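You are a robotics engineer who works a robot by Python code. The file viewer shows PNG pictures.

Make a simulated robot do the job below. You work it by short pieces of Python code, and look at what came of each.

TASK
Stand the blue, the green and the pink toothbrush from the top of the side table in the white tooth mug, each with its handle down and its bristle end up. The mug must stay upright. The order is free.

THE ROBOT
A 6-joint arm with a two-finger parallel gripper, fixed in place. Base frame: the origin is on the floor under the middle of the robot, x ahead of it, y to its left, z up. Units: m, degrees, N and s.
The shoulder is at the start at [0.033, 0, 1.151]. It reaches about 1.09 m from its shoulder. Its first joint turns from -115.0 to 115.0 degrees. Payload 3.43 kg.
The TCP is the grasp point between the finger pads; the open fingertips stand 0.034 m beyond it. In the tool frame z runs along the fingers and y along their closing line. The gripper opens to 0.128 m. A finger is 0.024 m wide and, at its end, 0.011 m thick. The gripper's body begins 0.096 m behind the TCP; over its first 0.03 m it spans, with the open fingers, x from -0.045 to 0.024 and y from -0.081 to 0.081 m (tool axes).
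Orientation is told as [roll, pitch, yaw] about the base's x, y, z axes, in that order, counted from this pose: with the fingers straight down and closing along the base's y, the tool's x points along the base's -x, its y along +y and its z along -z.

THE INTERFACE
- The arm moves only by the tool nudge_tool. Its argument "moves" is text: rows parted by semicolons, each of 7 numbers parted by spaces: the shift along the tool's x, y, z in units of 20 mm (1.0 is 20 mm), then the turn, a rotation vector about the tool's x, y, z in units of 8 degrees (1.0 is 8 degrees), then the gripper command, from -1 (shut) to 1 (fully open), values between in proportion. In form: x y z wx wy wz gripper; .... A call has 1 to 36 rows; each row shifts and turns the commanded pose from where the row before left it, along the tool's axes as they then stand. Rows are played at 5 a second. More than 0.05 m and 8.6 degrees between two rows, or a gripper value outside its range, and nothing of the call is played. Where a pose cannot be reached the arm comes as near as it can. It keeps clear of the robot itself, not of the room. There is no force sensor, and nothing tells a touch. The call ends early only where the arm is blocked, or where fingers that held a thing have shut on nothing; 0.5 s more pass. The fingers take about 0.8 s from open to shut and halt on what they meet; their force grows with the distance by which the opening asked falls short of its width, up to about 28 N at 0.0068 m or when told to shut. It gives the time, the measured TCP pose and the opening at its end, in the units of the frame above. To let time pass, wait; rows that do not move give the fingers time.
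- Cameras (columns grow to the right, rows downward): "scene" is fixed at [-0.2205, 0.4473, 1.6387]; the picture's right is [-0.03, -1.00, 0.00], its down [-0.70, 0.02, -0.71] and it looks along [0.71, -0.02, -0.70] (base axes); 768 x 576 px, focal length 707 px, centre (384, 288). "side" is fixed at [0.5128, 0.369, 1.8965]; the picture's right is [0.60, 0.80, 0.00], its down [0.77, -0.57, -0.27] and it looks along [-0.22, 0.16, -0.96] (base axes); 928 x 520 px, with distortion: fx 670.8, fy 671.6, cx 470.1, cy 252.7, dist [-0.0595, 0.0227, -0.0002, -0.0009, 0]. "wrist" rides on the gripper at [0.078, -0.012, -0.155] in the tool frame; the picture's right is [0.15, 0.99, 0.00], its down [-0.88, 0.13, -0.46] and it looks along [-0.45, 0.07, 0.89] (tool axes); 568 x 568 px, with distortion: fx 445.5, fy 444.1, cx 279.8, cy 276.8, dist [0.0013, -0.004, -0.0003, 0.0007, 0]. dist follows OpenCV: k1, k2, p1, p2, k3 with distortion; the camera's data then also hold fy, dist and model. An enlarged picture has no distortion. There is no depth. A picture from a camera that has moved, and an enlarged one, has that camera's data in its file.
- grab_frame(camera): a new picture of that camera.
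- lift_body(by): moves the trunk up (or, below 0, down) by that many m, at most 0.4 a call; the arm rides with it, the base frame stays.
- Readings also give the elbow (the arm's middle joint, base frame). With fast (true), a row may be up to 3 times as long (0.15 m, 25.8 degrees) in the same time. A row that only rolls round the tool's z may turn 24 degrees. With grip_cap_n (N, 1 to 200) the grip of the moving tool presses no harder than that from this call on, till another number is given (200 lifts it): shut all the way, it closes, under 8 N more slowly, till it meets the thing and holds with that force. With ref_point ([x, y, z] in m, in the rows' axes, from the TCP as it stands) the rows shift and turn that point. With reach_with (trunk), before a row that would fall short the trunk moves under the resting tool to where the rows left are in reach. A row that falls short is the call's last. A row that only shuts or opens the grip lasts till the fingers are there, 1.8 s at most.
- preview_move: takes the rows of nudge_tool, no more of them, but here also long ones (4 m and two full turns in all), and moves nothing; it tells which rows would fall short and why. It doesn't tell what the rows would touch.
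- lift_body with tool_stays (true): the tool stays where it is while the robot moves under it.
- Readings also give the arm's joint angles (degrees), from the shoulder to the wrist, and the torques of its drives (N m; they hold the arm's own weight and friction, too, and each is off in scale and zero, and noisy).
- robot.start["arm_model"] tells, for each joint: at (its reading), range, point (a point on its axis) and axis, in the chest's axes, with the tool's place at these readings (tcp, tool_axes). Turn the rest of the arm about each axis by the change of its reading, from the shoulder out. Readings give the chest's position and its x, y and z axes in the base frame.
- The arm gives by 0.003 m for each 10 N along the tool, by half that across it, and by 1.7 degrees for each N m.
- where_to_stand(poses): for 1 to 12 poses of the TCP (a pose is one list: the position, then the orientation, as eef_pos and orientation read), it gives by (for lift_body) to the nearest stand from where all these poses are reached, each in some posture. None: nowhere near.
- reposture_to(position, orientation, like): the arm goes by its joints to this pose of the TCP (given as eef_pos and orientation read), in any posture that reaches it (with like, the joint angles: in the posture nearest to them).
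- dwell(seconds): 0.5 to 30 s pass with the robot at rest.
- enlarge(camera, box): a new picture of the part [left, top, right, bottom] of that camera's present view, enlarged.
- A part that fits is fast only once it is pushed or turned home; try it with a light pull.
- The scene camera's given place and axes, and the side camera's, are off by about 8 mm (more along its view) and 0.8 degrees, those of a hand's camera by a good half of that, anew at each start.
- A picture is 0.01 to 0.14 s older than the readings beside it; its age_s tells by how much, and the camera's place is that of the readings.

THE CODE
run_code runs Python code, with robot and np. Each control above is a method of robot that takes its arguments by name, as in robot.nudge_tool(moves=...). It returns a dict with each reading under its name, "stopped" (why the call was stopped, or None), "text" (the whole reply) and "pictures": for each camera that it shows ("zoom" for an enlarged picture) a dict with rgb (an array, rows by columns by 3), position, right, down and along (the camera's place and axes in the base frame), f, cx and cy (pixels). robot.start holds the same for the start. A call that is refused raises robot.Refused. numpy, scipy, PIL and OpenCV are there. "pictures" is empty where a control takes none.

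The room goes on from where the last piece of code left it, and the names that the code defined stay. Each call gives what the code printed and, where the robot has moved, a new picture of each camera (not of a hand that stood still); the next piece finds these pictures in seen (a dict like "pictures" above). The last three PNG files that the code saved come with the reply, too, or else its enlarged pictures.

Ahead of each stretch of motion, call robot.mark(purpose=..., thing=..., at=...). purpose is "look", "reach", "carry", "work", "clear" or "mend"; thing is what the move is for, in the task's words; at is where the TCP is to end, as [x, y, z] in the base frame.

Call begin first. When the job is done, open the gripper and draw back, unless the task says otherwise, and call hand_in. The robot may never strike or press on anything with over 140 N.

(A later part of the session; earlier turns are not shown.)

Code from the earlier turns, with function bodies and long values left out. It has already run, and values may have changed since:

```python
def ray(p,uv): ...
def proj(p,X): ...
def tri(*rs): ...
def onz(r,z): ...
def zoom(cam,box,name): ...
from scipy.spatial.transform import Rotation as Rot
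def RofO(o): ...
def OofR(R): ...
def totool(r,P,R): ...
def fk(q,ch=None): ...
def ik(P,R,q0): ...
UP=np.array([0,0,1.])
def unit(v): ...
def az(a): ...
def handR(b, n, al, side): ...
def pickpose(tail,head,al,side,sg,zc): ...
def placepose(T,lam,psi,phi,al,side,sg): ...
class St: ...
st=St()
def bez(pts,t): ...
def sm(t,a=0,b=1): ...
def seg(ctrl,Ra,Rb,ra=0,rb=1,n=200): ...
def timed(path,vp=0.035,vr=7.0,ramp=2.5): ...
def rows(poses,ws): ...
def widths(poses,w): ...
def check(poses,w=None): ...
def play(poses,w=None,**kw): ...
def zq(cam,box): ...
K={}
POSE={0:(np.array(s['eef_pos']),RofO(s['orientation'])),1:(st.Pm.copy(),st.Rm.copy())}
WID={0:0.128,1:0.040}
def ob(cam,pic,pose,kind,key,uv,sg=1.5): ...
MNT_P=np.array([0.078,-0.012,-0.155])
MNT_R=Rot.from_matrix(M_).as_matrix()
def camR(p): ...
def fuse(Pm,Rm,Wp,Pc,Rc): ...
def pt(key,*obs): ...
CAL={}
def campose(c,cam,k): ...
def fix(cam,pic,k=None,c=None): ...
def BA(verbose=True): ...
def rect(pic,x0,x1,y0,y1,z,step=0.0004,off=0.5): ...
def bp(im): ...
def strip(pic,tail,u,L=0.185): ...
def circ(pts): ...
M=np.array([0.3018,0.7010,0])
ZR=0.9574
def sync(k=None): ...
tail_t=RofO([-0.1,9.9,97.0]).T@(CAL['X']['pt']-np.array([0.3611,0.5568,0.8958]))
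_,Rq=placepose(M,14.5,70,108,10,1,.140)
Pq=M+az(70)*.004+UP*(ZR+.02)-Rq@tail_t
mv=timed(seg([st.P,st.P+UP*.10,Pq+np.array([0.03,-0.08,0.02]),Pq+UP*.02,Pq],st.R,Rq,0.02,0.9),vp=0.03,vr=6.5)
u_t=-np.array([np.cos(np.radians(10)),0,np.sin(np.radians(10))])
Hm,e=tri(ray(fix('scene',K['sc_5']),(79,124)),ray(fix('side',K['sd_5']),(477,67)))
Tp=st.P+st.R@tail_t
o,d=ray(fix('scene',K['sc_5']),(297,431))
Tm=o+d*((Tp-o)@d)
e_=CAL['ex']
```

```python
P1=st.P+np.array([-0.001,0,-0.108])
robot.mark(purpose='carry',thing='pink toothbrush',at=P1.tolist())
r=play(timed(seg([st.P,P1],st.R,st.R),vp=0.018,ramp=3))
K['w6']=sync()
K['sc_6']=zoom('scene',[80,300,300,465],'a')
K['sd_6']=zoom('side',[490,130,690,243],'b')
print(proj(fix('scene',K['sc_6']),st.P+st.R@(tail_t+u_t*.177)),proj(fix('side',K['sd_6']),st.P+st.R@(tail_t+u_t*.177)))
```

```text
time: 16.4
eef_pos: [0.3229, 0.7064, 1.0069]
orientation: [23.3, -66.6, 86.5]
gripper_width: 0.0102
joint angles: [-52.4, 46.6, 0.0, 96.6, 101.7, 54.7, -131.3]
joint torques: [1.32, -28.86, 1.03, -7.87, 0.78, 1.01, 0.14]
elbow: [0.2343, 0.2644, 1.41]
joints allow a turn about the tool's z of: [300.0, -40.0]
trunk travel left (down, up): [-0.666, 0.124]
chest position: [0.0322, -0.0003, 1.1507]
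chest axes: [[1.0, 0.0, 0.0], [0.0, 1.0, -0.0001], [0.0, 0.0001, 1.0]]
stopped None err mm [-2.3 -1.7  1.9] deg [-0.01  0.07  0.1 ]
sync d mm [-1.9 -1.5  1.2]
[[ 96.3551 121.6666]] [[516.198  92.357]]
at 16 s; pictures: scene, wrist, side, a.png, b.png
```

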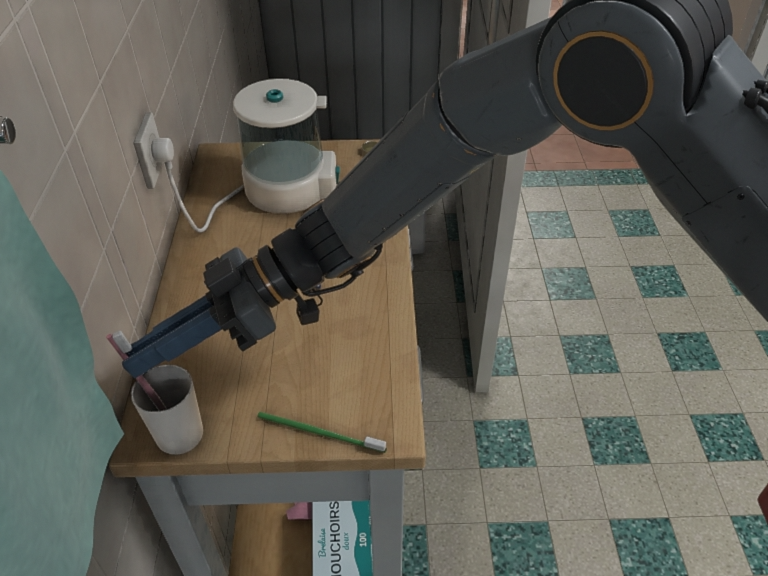

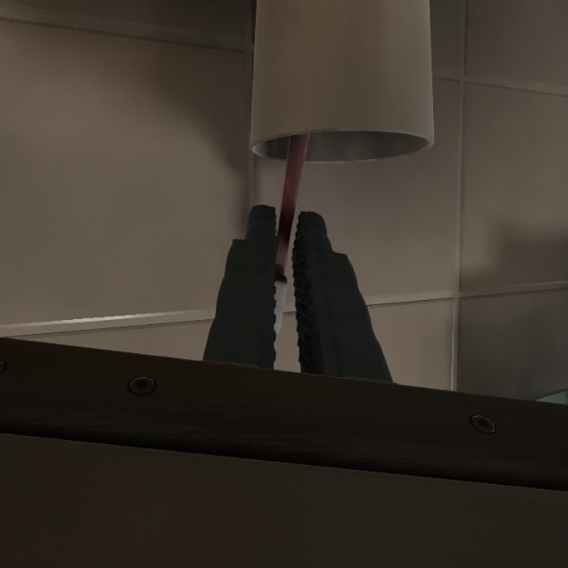

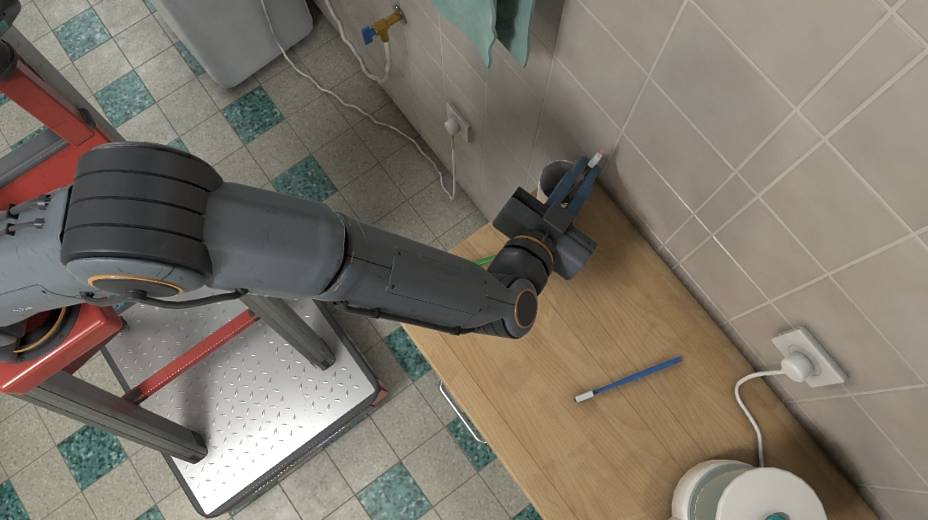

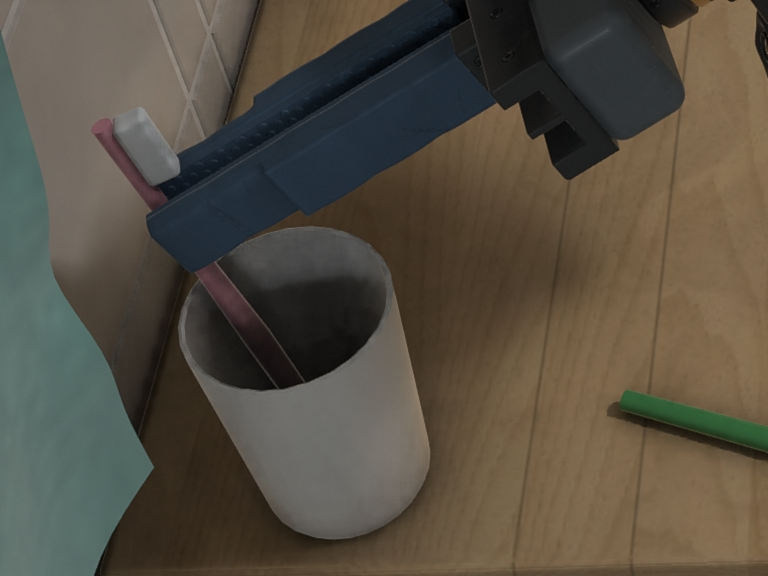

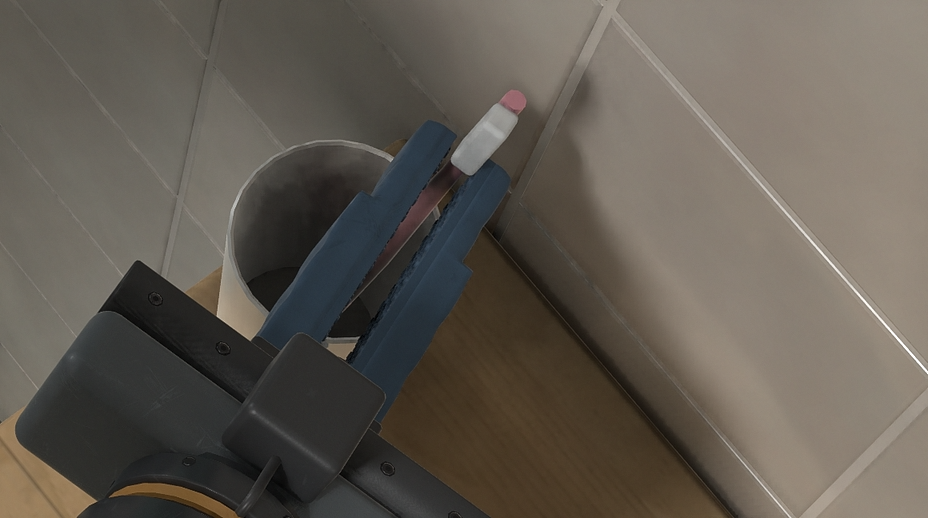

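```python
Hm,e=tri(ray(fix('scene',K['sc_6']),(102,126)),ray(fix('side',K['sd_6']),(514,101)));print('head',Hm,e,'tail',Hm-st.R@u_t*.177)
X=CAL['X']
def fingerpts(w):
    return np.array([(x,sy*(w/2+y),z) for x in(-.012,0,.012) for sy in(-1,1) for z in np.arange(-.096,.0341,.005) for y in (0,.006,.012 if z>0 else .017)])
rimpts=np.array([M+az(a)*.035+UP*ZR for a in range(0,360,6)])
from scipy.spatial.distance import cdist
def clear(mv,w,pts): return np.array([cdist(p+fingerpts(w)@r_.T,pts).min() for p,r_ in mv]).round(3)
Pg,Rg=pickpose(X['gt'],X['gb'],8,-1,.140,.8615)
Ppre=Pg-Rg[:,2]*.03
P1=st.P+az(70)*.002-UP*.0025
keep=(st.P,st.R);st.P=P1
mvg=timed(seg([P1,P1-st.R[:,2]*.12,Ppre-Rg[:,2]*.13+np.array([0.01,0.05,0]),Ppre-Rg[:,2]*.05,Ppre],st.R,Rg,0.08,0.85),vp=0.03,vr=6.5)
check(mvg,.03);print(clear(mvg,.03,rimpts))
st.P,st.R=keep
```

```text
head [0.3171 0.7457 1.038 ] [0.00012984942242533012, 0.00012984942242510306] tail [0.3022 0.7033 0.8668]
17 rows; q end [-62.  28.   0. 118.   3.  26. -12.] min [ -62.   20.    0.   97.    3.   25. -133.] max [-47.  47.   0. 119. 102.  57. -11.] step [ 1.9  4.7  0.   4.4 14.6  5.6 17.4]
every row is in reach
[0.024 0.028 0.037 0.047 0.062 0.077 0.089 0.099 0.109 0.118 0.128 0.137
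 0.148 0.162 0.176 0.178 0.179]
at 16 s; pictures: scene, wrist, side
```

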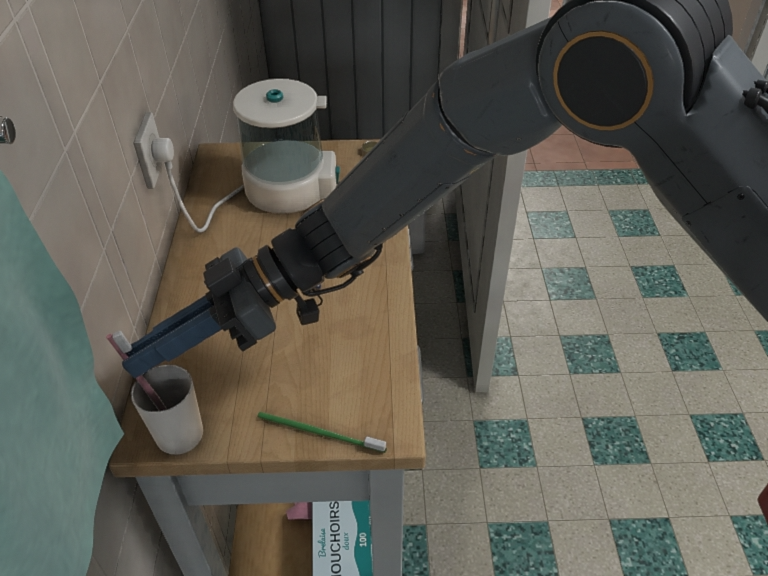

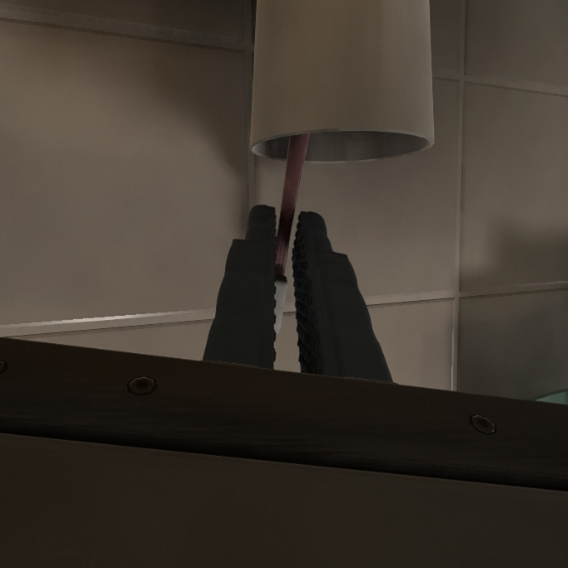

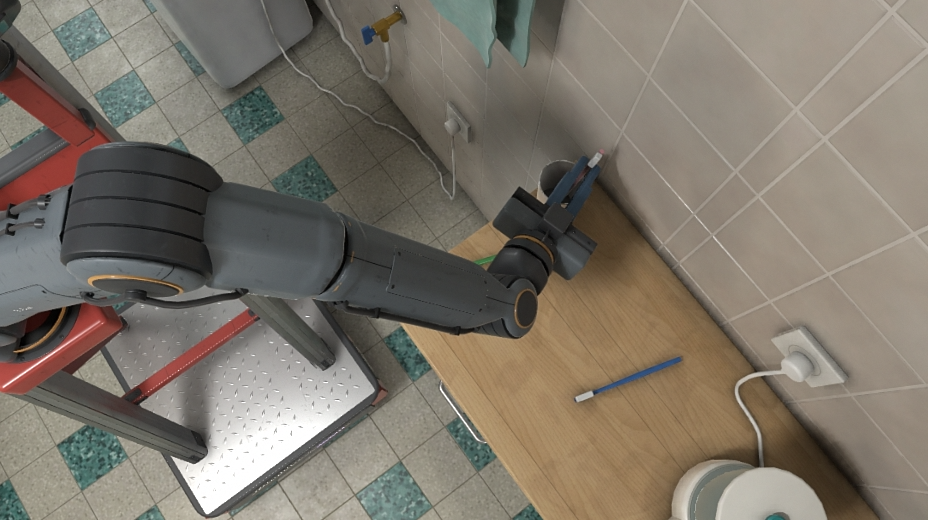

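```python
robot.mark(purpose='clear',thing='pink toothbrush',at=st.P.tolist())
r=play([(st.P,st.R)],0.03)
K['sc_7']=zoom('scene',[80,300,300,465],'a')
K['sd_7']=zoom('side',[490,130,690,243],'b')
```

```text
time: 17.1
eef_pos: [0.3229, 0.7065, 1.0065]
orientation: [23.3, -66.6, 86.5]
gripper_width: 0.0302
joint angles: [-52.4, 46.6, 0.0, 96.6, 101.7, 54.7, -131.3]
joint torques: [1.7, -29.46, 0.95, -7.56, 0.8, 1.11, 0.17]
elbow: [0.2343, 0.2644, 1.41]
joints allow a turn about the tool's z of: [300.0, -40.0]
trunk travel left (down, up): [-0.666, 0.124]
chest position: [0.0322, -0.0003, 1.1507]
chest axes: [[1.0, 0.0, 0.0], [0.0, 1.0, -0.0001], [0.0, 0.0001, 1.0]]
stopped None err mm [-0.4 -0.2  0.2] deg [-0.03 -0.01  0.11]
at 17 s; pictures: scene, wrist, side, a.png, b.png
```

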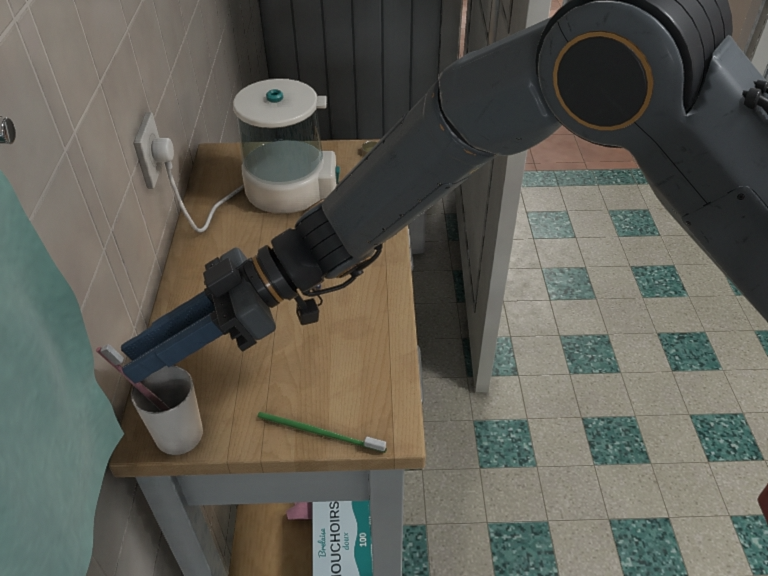

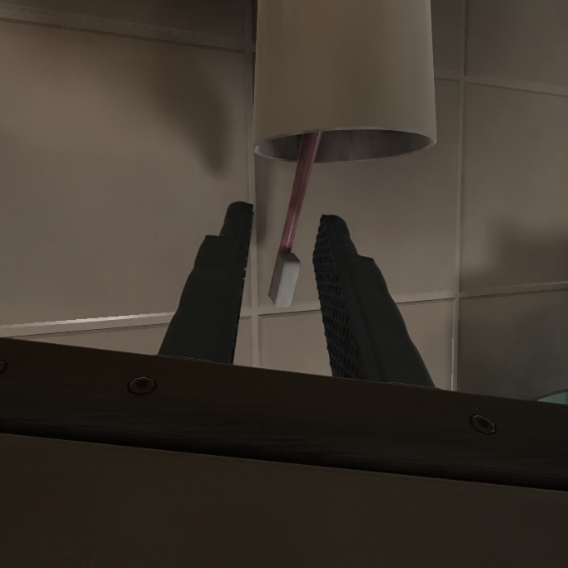

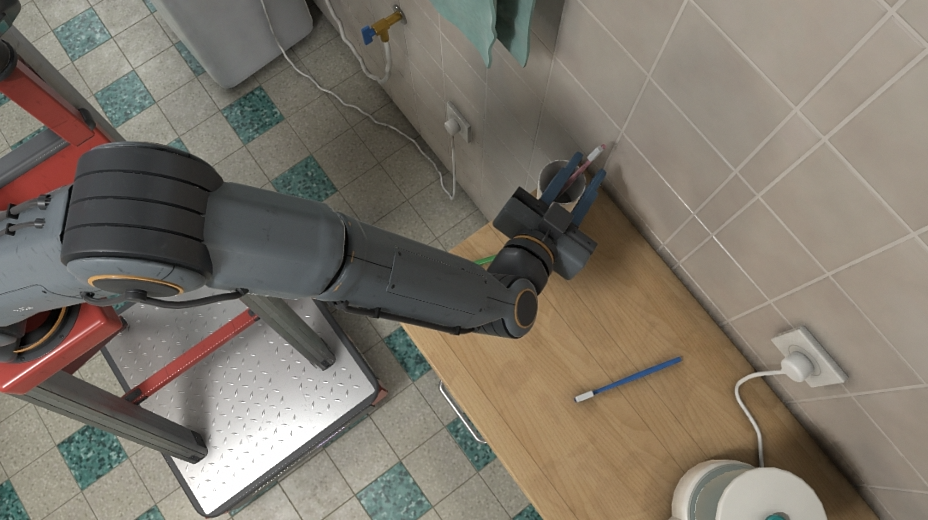

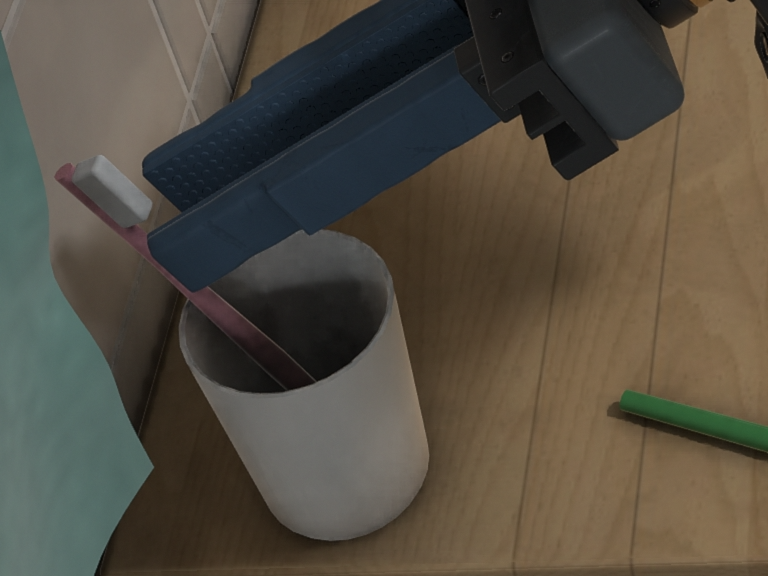

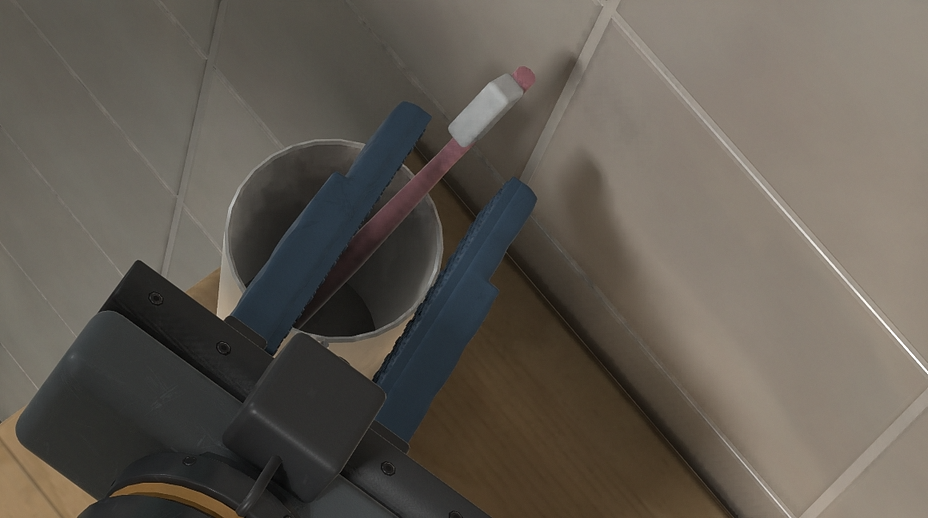

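```python
mvg=timed(seg([st.P,st.P-st.R[:,2]*.12,Ppre-Rg[:,2]*.13+np.array([0.01,0.05,0]),Ppre-Rg[:,2]*.05,Ppre],st.R,Rg,0.08,0.85),vp=0.03,vr=6.0)
robot.mark(purpose='reach',thing='green toothbrush',at=Pg.tolist())
r=play(mvg)
K['w8']=sync()
K['sc_8']=zoom('scene',[80,320,280,470],'a')
K['sd_8']=zoom('side',[490,135,660,230],'b')
K['w8z']=zoom('wrist',[200,120,420,340],'c')
```

```text
time: 21.2
eef_pos: [0.2824, 0.4747, 0.9262]
orientation: [0.1, -7.7, 70.9]
gripper_width: 0.0302
joint angles: [-61.4, 28.1, 0.0, 118.2, 3.2, 26.0, -12.2]
joint torques: [1.84, -22.42, 0.85, -6.15, 0.14, -0.03, 0.15]
elbow: [0.1465, 0.2059, 1.5006]
joints allow a turn about the tool's z of: [180.0, -160.0]
trunk travel left (down, up): [-0.666, 0.124]
chest position: [0.0323, -0.0003, 1.1507]
chest axes: [[1.0, 0.0, 0.0], [0.0, 1.0, -0.0002], [0.0, 0.0002, 1.0]]
stopped None err mm [ 0.2  1.8 -0.3] deg [-0.25  0.19  0.27]
sync d mm [ 0.8  1.1 -0.8]
at 21 s; pictures: scene, wrist, side, a.png, b.png, c.png
```

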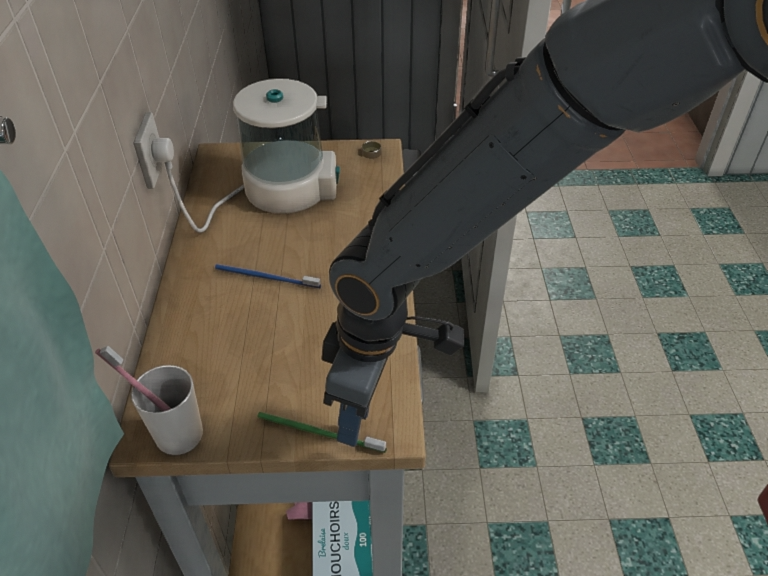

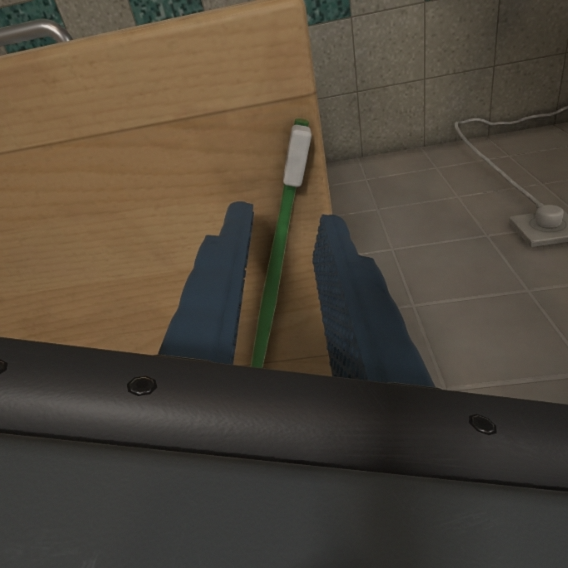

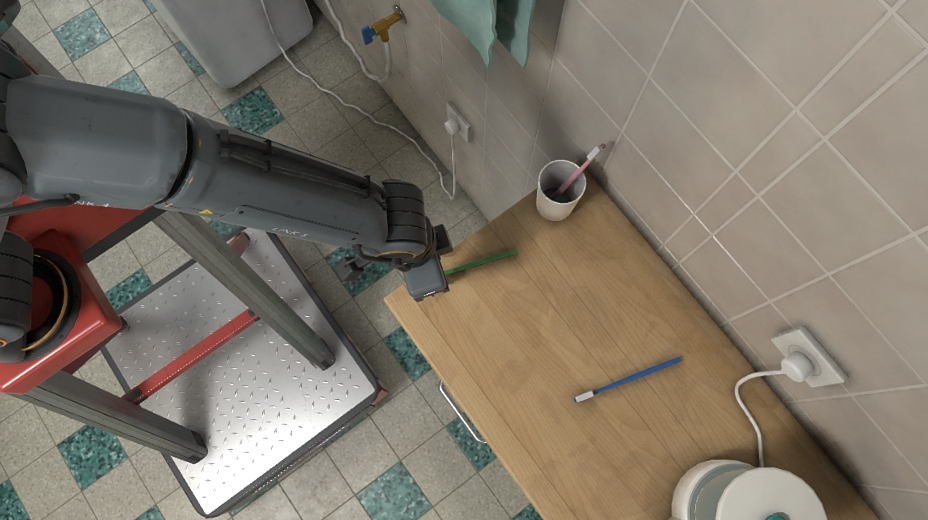

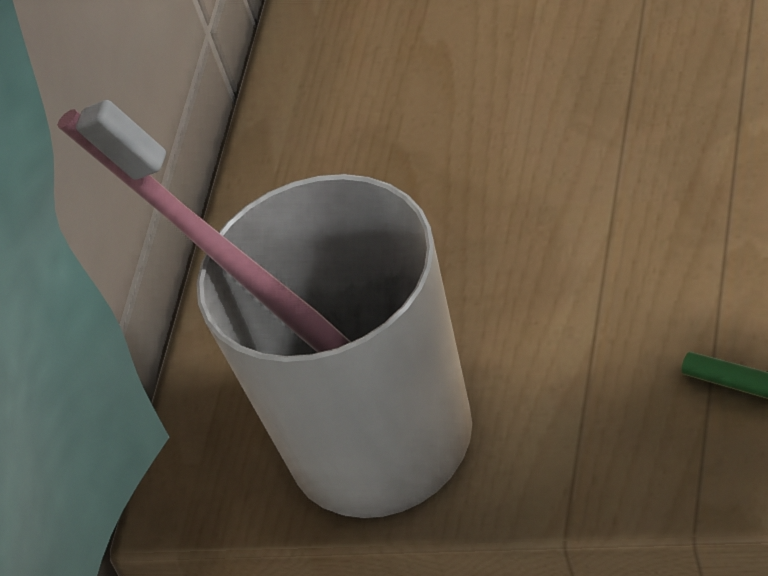

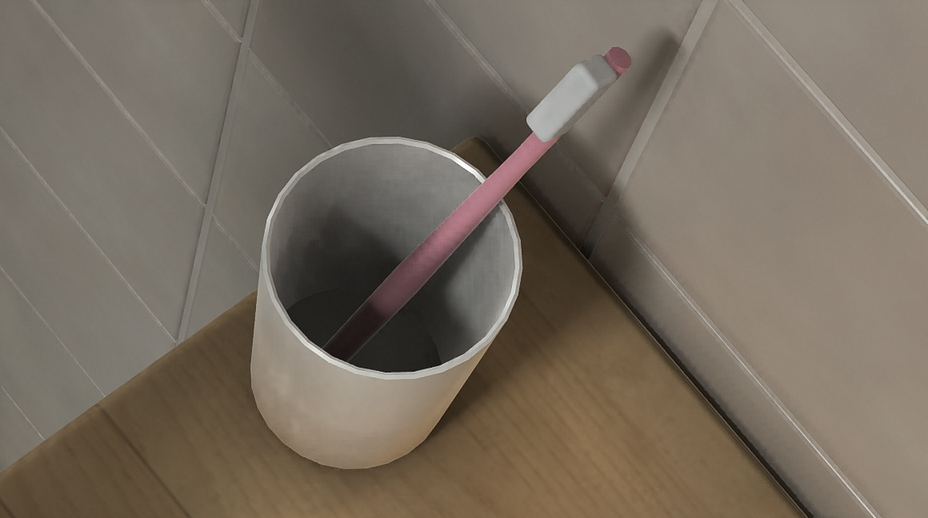

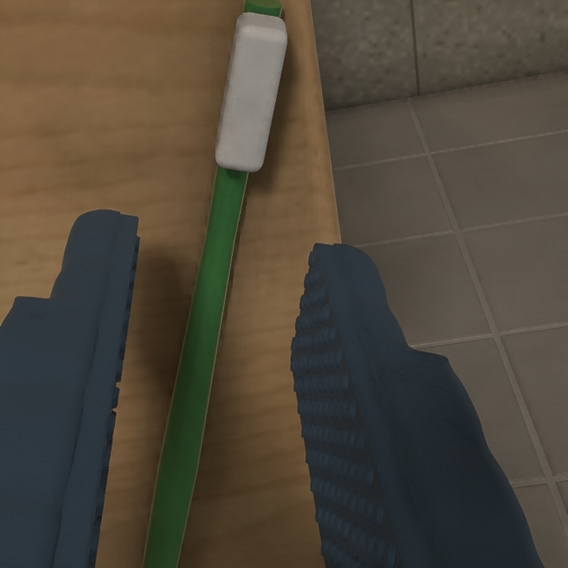

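```python
Wz=fix('wrist',K['w8z'],(st.P,st.R))
gb=onz(ray(Wz,(251.5,92)),X['gb'][2]);gm=onz(ray(Wz,(162,560)),.8636)
print(gb,X['gb'],gm,'lateral',(gb-Pg)@Rg[:,1],(gm-Pg)@Rg[:,1])
def line2(pa,a,pb,b):
    ra=[ray(pa,x) for x in a];rb=[ray(pb,x) for x in b]
    H,e=tri(ra[0],rb[0]);n1=unit(np.cross(ra[0][1],ra[1][1]));n2=unit(np.cross(rb[0][1],rb[1][1]))
    u=unit(np.cross(n1,n2));u*=np.sign(u[2]);return H,u,e
A8=fix('scene',K['sc_8']);B8=fix('side',K['sd_8'])
H,u,e=line2(A8,[(69,120),(334,346)],B8,[(618,57),(336,353)])
c1=circ([onz(ray(A8,uv),ZR) for uv in [(198,290),(340,175),(435,250),(288,360)]]);c2=circ([onz(ray(B8,uv),ZR) for uv in [(261,255),(390,137),(523,262),(392,379)]])
print(c1,c2)
M=np.r_[(c1[0][:2]+c2[0][:2])/2,0]
PK=(H-u*.177,H)
print('pink head',H,e,'tail',PK[0],'rel',PK[0]-M,'lean',np.degrees(np.arccos(u[2])),'psi',np.degrees(np.arctan2(u[1],u[0])),'at rim',H+u*(ZR-H[2])/u[2]-M)
```

```text
[0.2732 0.4504 0.8706] [0.2739 0.4491 0.8706] [0.3144 0.5666 0.8636] lateral 0.00104322583288815 0.0007150857566060737
(array([0.3022, 0.7014, 0.0359]), np.float64(0.0002681793294369364)) (array([0.3009, 0.7019, 0.0361]), np.float64(0.0001917144009435448))
pink head [0.3079 0.7608 1.0231] [0.00020264146757181445, 0.0002026414675717864] tail [0.2979 0.6798 0.866 ] rel [-0.0037 -0.0218  0.866 ] lean 27.445607625275574 psi 82.93421026115048 at rim [0.0021 0.0253 0.9574]
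at 21 s; pictures: none, as the robot has not moved
```

```python
Pg2=Pg+Rg[:,1]*0.0005
mv=timed(seg([st.P,Pg2-Rg[:,2]*.012,Pg2],st.R,Rg,0,.7),vp=0.012)
robot.mark(purpose='reach',thing='green toothbrush',at=Pg2.tolist())
r=play(mv+[mv[-1]],[.03]*len(mv)+[0],grip_cap_n=15)
K['w9']=sync()
K['sc_9']=zoom('scene',[235,360,415,495],'a')
K['w9z']=zoom('wrist',[200,120,420,340],'c')
def rod(tt,tr,rt=.0205,rr=.024):
    T=M+az(tt)*rt+UP*.8675;u=unit(M+az(tr)*rr+UP*ZR-T);return T,u
def rodpts(T,H): return np.linspace(T,H,120)
pk=rodpts(*PK)
for tr in (175,190,205,220):
    print(tr,[(tt,round(float(cdist(rodpts(T_,T_+u_*.177),pk).min()*1000),1),int(np.degrees(np.arccos(u_[2])))) for tt in (-70,-55,40,55,70,85,100) for T_,u_ in [rod(tt,tr)]])
```

```text
time: 23.8
eef_pos: [0.2831, 0.4773, 0.8968]
orientation: [0.0, -8.0, 70.6]
gripper_width: 0.0104
joint angles: [-61.7, 31.6, 0.0, 117.9, 3.1, 22.5, -11.7]
joint torques: [1.4, -22.14, 0.95, -6.26, 0.09, 0.01, 0.19]
elbow: [0.1547, 0.2272, 1.4878]
joints allow a turn about the tool's z of: [180.0, -160.0]
trunk travel left (down, up): [-0.666, 0.124]
chest position: [0.0322, -0.0004, 1.1507]
chest axes: [[1.0, 0.0, 0.0], [0.0, 1.0, -0.0001], [0.0, 0.0001, 1.0]]
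stopped None err mm [-0.   0.3 -0. ] deg [ 0.    0.   -0.05]
sync d mm [0.2 0.6 0.2]
175 [(-70, 4.2, 22), (-55, 4.6, 24), (40, 5.9, 24), (55, 8.3, 23), (70, 10.8, 21), (85, 13.1, 19), (100, 15.3, 16)]
190 [(-70, 5.3, 20), (-55, 6.1, 22), (40, 4.0, 25), (55, 6.5, 24), (70, 9.1, 23), (85, 11.6, 21), (100, 14.0, 19)]
205 [(-70, 6.3, 18), (-55, 7.6, 20), (40, 1.6, 26), (55, 4.3, 25), (70, 7.0, 24), (85, 9.7, 23), (100, 12.2, 21)]
220 [(-70, 7.3, 15), (-55, 9.1, 18), (40, 1.2, 26), (55, 1.9, 26), (70, 4.5, 25), (85, 7.3, 24), (100, 10.0, 23)]
at 24 s; pictures: scene, wrist, side, a.png, c.png
```

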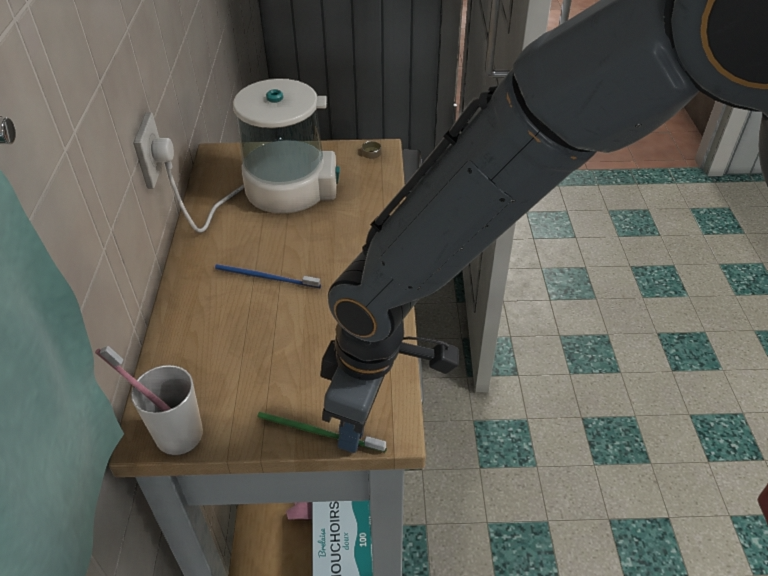

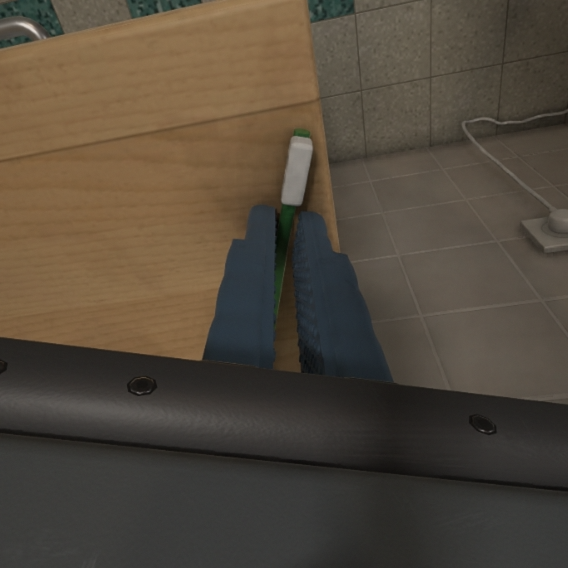

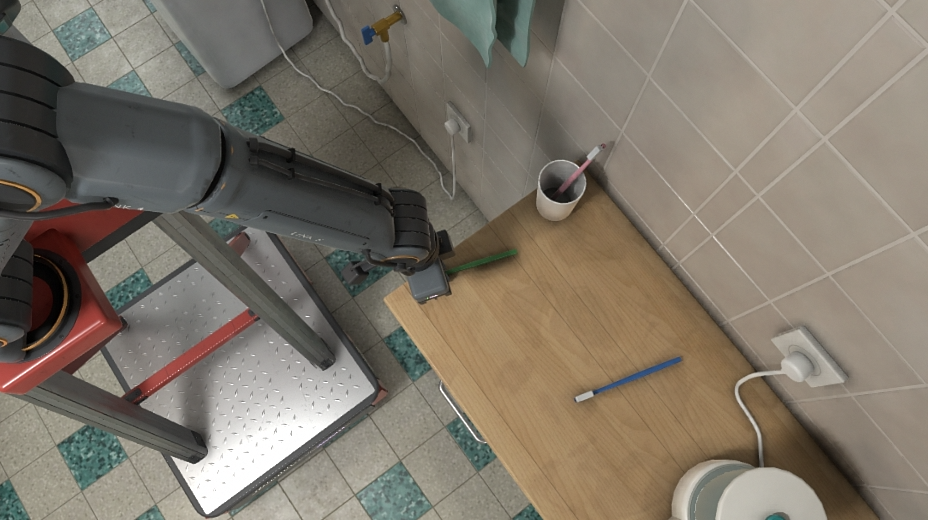

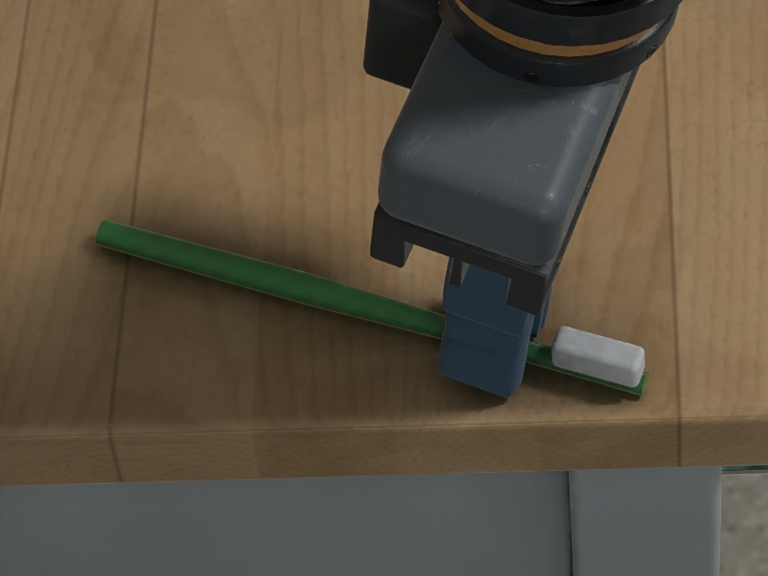

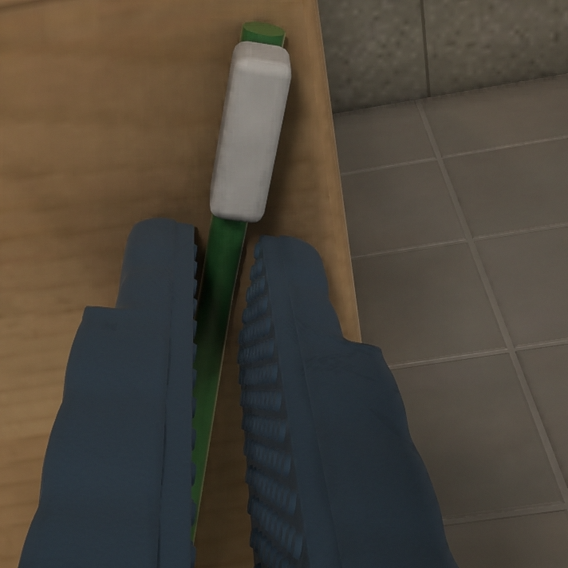

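```python
tail_t=st.R.T@(X['gt']-st.P);tail_t[1]=0.0;u_t=st.R.T@unit(np.r_[(X['gb']-X['gt'])[:2],0]);u_t[1]=0;print(tail_t,u_t)
def holdR(u,phi):
    n=unit(az(phi)-u*(az(phi)@u));nt=unit(np.array([0,0,1.])-u_t*u_t[2])
    return np.c_[u,n,np.cross(u,n)]@np.c_[unit(u_t),nt,np.cross(unit(u_t),nt)].T
def wallgap(pts):
    m=pts[:,2]<=ZR+.002
    if not m.any(): return cdist(pts,rimpts).min()-.005
    r_=np.linalg.norm(pts[m,:2]-M[:2],axis=1);return np.min(.022+(pts[m,2]-.866)/.0914*.0033-r_)
def report(mv,others,w=.0104):
    for p,r_ in mv:
        b=rodpts(p+r_@tail_t,p+r_@(tail_t+u_t*.177));f=p+fingerpts(w)@r_.T
        print('tail',b[0].round(3),'tcp',p.round(3),'wall %.1f other %.1f | fing rim %.1f other %.1f'%tuple(1000*np.array([wallgap(b),cdist(b,others).min(),cdist(f,rimpts).min(),cdist(f,others).min()])))
Tf,uf=rod(92,190,.020,.0235)
Rq=holdR(uf,135);print(OofR(Rq),Rq[:,2])
Pf=Tf-Rq@tail_t
Te=M+az(188)*.015+UP*(ZR+.018);Pq=Te-Rq@tail_t
T0=st.P+st.R@tail_t
path=[(t-r_@tail_t,r_) for t,r_ in seg([T0,T0+UP*.11,np.array([.30,.62,.99]),Te+np.array([0,-.02,.022]),Te],st.R,Rq,0.06,0.93)]
mv=timed(path,vp=0.03,vr=6.5)
check(mv);report(mv[::2],pk)
print('insert');report([(Pq+(Pf-Pq)*t,Rq) for t in np.linspace(0,1,8)],pk);report([(Pf,Rq)],pk,.03)
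```

```text
[-0.1262  0.      0.0517] [ 0.9901  0.     -0.1406]
[70.6098 68.6392 24.2972] [-0.6699  0.7325 -0.1209]
24 rows; q end [-48.  44.   0.  97.  90.  81.  20.] min [-62.  25.   0.  97.   3.  22. -13.] max [-47.  44.   0. 118.  90.  82.  20.] step [1.1 2.6 0.  2.4 5.7 6.3 2.3]
every row is in reach
tail [0.327 0.602 0.869] tcp [0.283 0.478 0.903] wall -246.2 other 82.9 | fing rim 178.6 other 182.6
tail [0.325 0.604 0.913] tcp [0.279 0.481 0.948] wall -241.9 other 92.4 | fing rim 170.2 other 186.8
tail [0.32  0.61  0.943] tcp [0.265 0.493 0.988] wall -230.5 other 99.3 | fing rim 156.7 other 193.5
tail [0.315 0.616 0.958] tcp [0.255 0.507 1.014] wall -68.3 other 100.1 | fing rim 148.7 other 196.7
tail [0.311 0.622 0.967] tcp [0.249 0.521 1.035] wall 40.9 other 98.6 | fing rim 143.8 other 196.5
tail [0.307 0.628 0.974] tcp [0.246 0.536 1.054] wall 36.6 other 95.6 | fing rim 141.2 other 193.4
tail [0.304 0.635 0.98 ] tcp [0.246 0.552 1.07 ] wall 32.8 other 91.5 | fing rim 140.5 other 187.6
tail [0.3   0.643 0.983] tcp [0.249 0.568 1.085] wall 29.6 other 86.3 | fing rim 140.8 other 179.1
tail [0.297 0.652 0.986] tcp [0.255 0.583 1.096] wall 26.9 other 79.9 | fing rim 141.0 other 168.0
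tail [0.294 0.662 0.987] tcp [0.263 0.599 1.104] wall 25.3 other 72.0 | fing rim 140.6 other 154.5
tail [0.29  0.675 0.987] tcp [0.273 0.616 1.109] wall 25.0 other 61.4 | fing rim 138.8 other 138.6
tail [0.287 0.695 0.979] tcp [0.28  0.638 1.103] wall 23.9 other 41.8 | fing rim 129.4 other 115.5
insert
tail [0.287 0.7   0.975] tcp [0.279 0.643 1.099] wall 21.8 other 36.8 | fing rim 125.0 other 110.1
tail [0.289 0.703 0.96 ] tcp [0.282 0.646 1.084] wall 16.9 other 26.9 | fing rim 109.2 other 98.3
tail [0.291 0.706 0.945] tcp [0.284 0.649 1.068] wall 11.0 other 17.4 | fing rim 93.4 other 87.8
tail [0.293 0.709 0.929] tcp [0.286 0.652 1.053] wall 9.2 other 9.5 | fing rim 77.6 other 77.6
tail [0.295 0.712 0.914] tcp [0.288 0.655 1.038] wall 7.4 other 8.5 | fing rim 61.9 other 67.4
tail [0.297 0.715 0.898] tcp [0.29  0.658 1.022] wall 5.5 other 9.8 | fing rim 46.2 other 57.3
tail [0.299 0.718 0.883] tcp [0.292 0.662 1.007] wall 3.5 other 11.1 | fing rim 30.6 other 47.2
tail [0.301 0.722 0.868] tcp [0.294 0.665 0.991] wall 1.6 other 12.5 | fing rim 15.2 other 37.2
tail [0.301 0.722 0.868] tcp [0.294 0.665 0.991] wall 1.6 other 12.5 | fing rim 15.1 other 30.7
at 24 s; pictures: scene, wrist, side
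```

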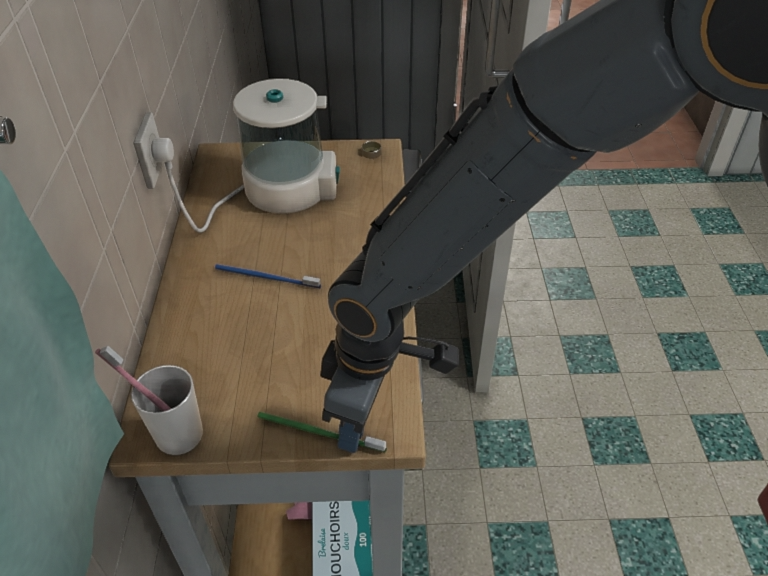

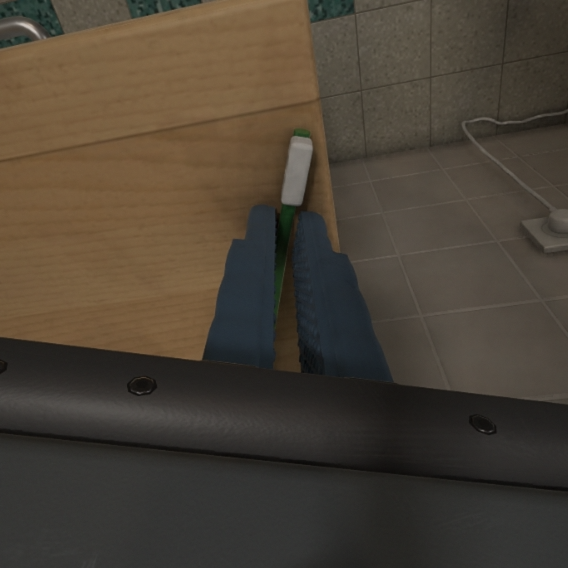

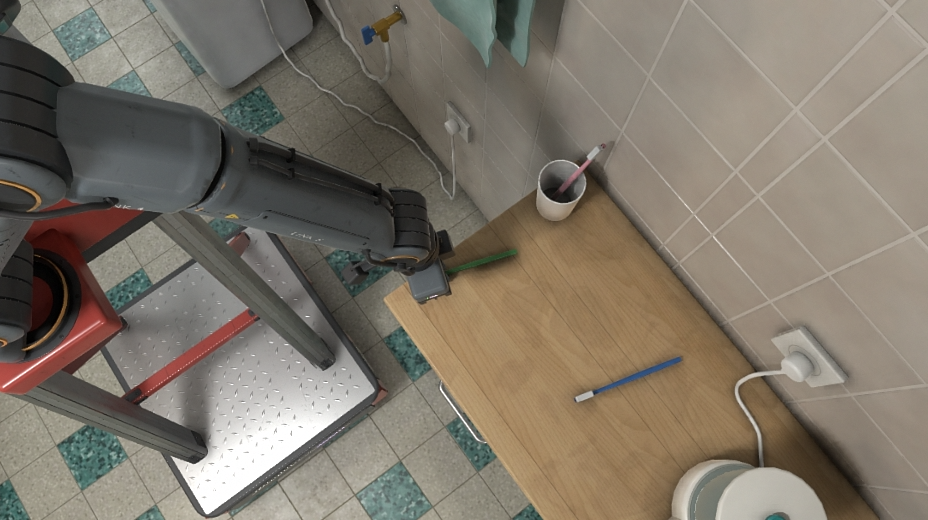

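```python
Te=M+np.array([-.017,-.008,ZR+.018]);Pq=Te-Rq@tail_t
path=[(t-r_@tail_t,r_) for t,r_ in seg([T0,T0+UP*.11,np.array([.30,.62,.99]),Te+np.array([0,-.02,.02]),Te],st.R,Rq,0.06,0.93)]
mv=timed(path,vp=0.03,vr=7)
robot.mark(purpose='carry',thing='green toothbrush',at=Pf.tolist())
r=play(mv)
K['w10']=sync()
K['sc_10']=zoom('scene',[60,270,320,465],'a')
K['sd_10']=zoom('side',[450,110,660,228],'b')
K['w10z']=zoom('wrist',[200,120,420,340],'c')
for nm,cam in (('sc_10','scene'),('sd_10','side')): print(proj(fix(cam,K[nm]),[st.P+st.R@tail_t,st.P+st.R@(tail_t+u_t*.177)]))
```

```text
time: 28.6
eef_pos: [0.2774, 0.6375, 1.0994]
orientation: [70.4, 68.6, 24.0]
gripper_width: 0.0104
joint angles: [-47.6, 42.9, 0.0, 98.0, 89.6, 81.3, 19.2]
joint torques: [1.77, -28.71, 1.03, -7.11, 1.1, 1.08, 0.14]
elbow: [0.2437, 0.2314, 1.4326]
joints allow a turn about the tool's z of: [150.0, -190.0]
trunk travel left (down, up): [-0.666, 0.124]
chest position: [0.0323, -0.0004, 1.1507]
chest axes: [[1.0, 0.0, 0.0], [0.0, 1.0, -0.0001], [0.0, 0.0001, 1.0]]
stopped None err mm [0.1 0.7 0.2] deg [-0.05 -0.07 -0.1 ]
sync d mm [1.1 0.7 0.4]
[[302.347  356.2445]
 [294.0757 146.8277]]
[[454.429  276.1199]
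 [312.0228  28.2292]]
at 29 s; pictures: scene, wrist, side, a.png, b.png, c.png
```

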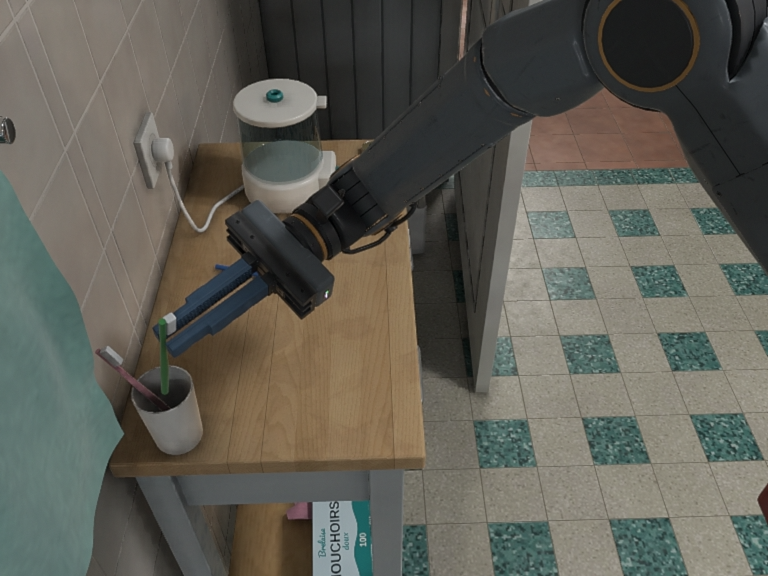

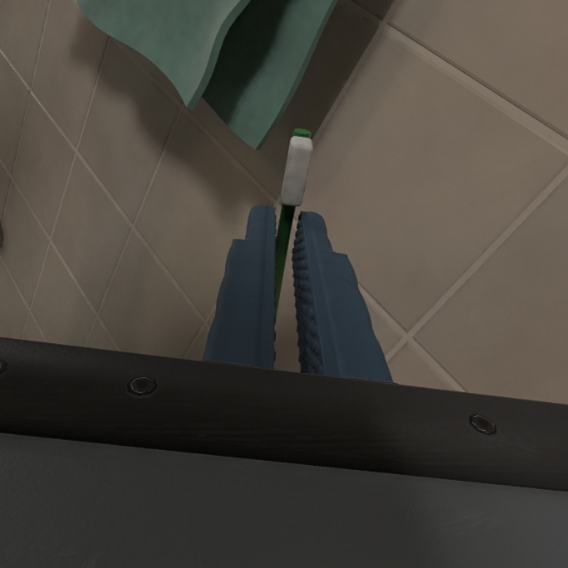

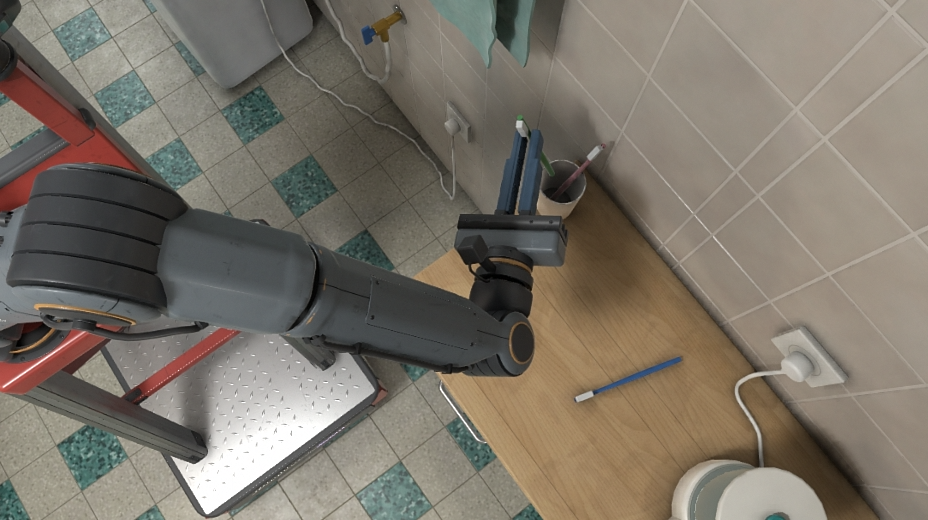

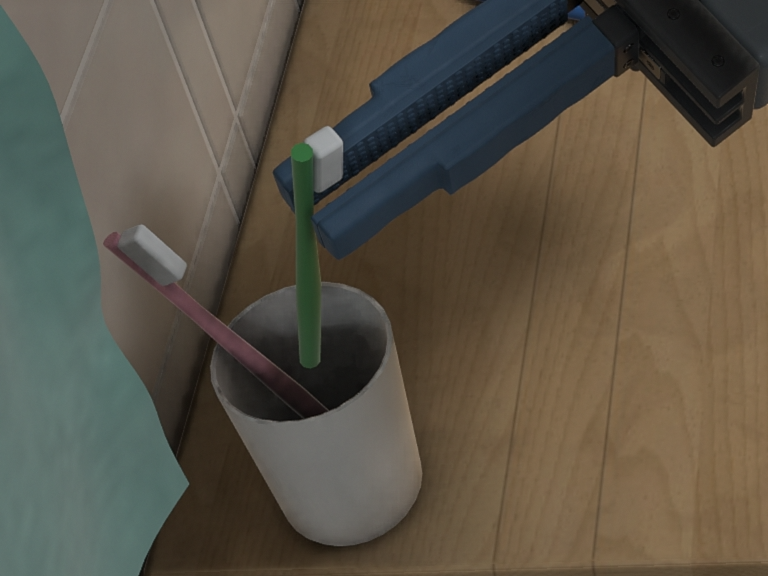

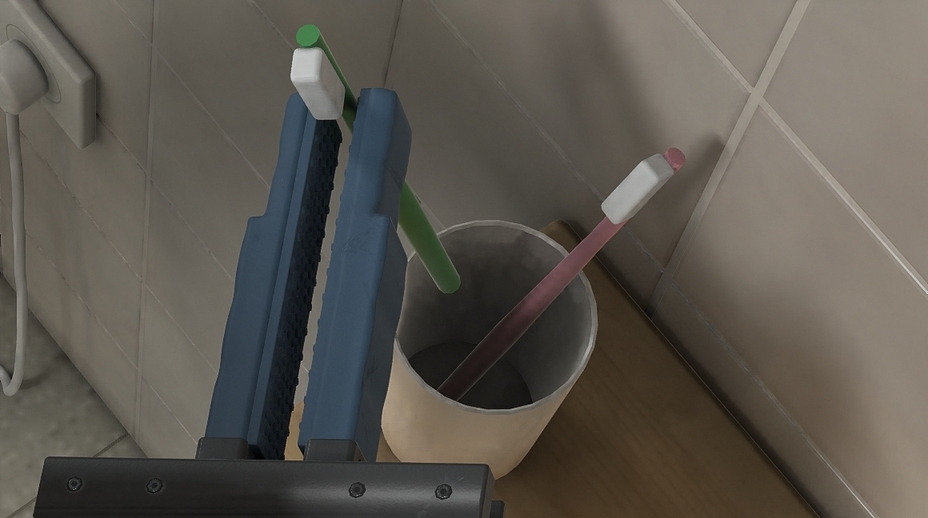

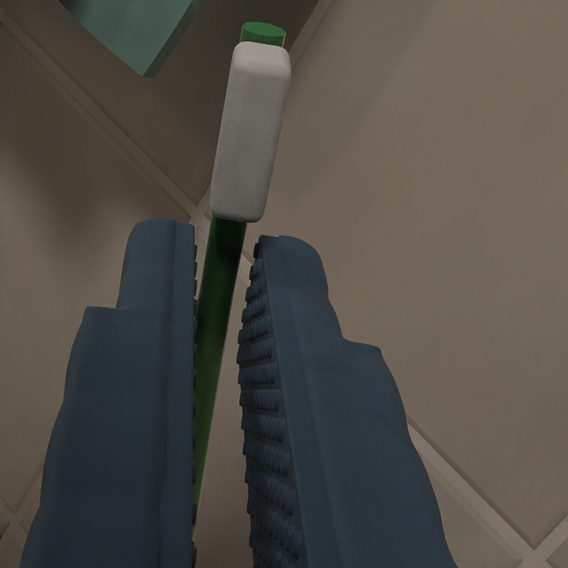

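```python
A=fix('scene',K['sc_10']);B=fix('side',K['sd_10'])
Tm,e1=tri(ray(A,(310,360)),ray(B,(449,283)));Hm,e2=tri(ray(A,(302,153)),ray(B,(308,36)))
print(Tm,e1,Hm,e2,np.linalg.norm(Hm-Tm),'pred',st.P+st.R@tail_t,st.P+st.R@(tail_t+u_t*.177))
tail_t=st.R.T@(Tm-st.P);u_t=st.R.T@unit(Hm-Tm)
Tf2=M+np.array([-.0012,.0192,.8675])
path=[(t-r_@tail_t,r_) for t,r_ in seg([Tm,M+np.array([-.016,-.002,.925]),M+np.array([-.009,.010,.89]),Tf2],st.R,st.R)]
mv=timed(path,vp=.014,ramp=3)
report(mv,pk)
```

```text
[0.2861 0.692  0.973 ] [0.00012975714825060188, 0.00012975714825044877] [0.2443 0.6484 1.1388] [0.00026252791253875965, 0.0002625279125387754] 0.17649529825301552 pred [0.2859 0.6942 0.9757] [0.2442 0.65   1.142 ]
tail [0.286 0.692 0.971] tcp [0.278 0.638 1.097] wall 16.6 other 40.7 | fing rim 124.2 other 112.8
tail [0.286 0.693 0.964] tcp [0.278 0.639 1.09 ] wall 13.7 other 36.9 | fing rim 117.5 other 108.1
tail [0.286 0.696 0.953] tcp [0.279 0.641 1.079] wall 7.1 other 30.3 | fing rim 106.2 other 100.7
tail [0.287 0.699 0.939] tcp [0.279 0.644 1.066] wall 4.2 other 22.5 | fing rim 92.6 other 92.0
tail [0.288 0.702 0.926] tcp [0.281 0.647 1.052] wall 1.9 other 15.3 | fing rim 79.0 other 83.0
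tail [0.29  0.705 0.912] tcp [0.282 0.651 1.039] wall 0.6 other 11.1 | fing rim 65.4 other 73.6
tail [0.292 0.709 0.899] tcp [0.284 0.655 1.026] wall -0.5 other 11.9 | fing rim 51.7 other 63.9
tail [0.295 0.714 0.886] tcp [0.287 0.659 1.013] wall -0.6 other 12.7 | fing rim 38.0 other 53.7
tail [0.298 0.718 0.876] tcp [0.29  0.663 1.002] wall 0.1 other 12.9 | fing rim 26.8 other 44.8
tail [0.3  0.72 0.87] tcp [0.292 0.666 0.996] wall 0.4 other 12.9 | fing rim 20.0 other 39.4
tail [0.3   0.721 0.867] tcp [0.293 0.666 0.994] wall 0.8 other 12.8 | fing rim 17.8 other 37.6
at 29 s; pictures: none, as the robot has not moved
```

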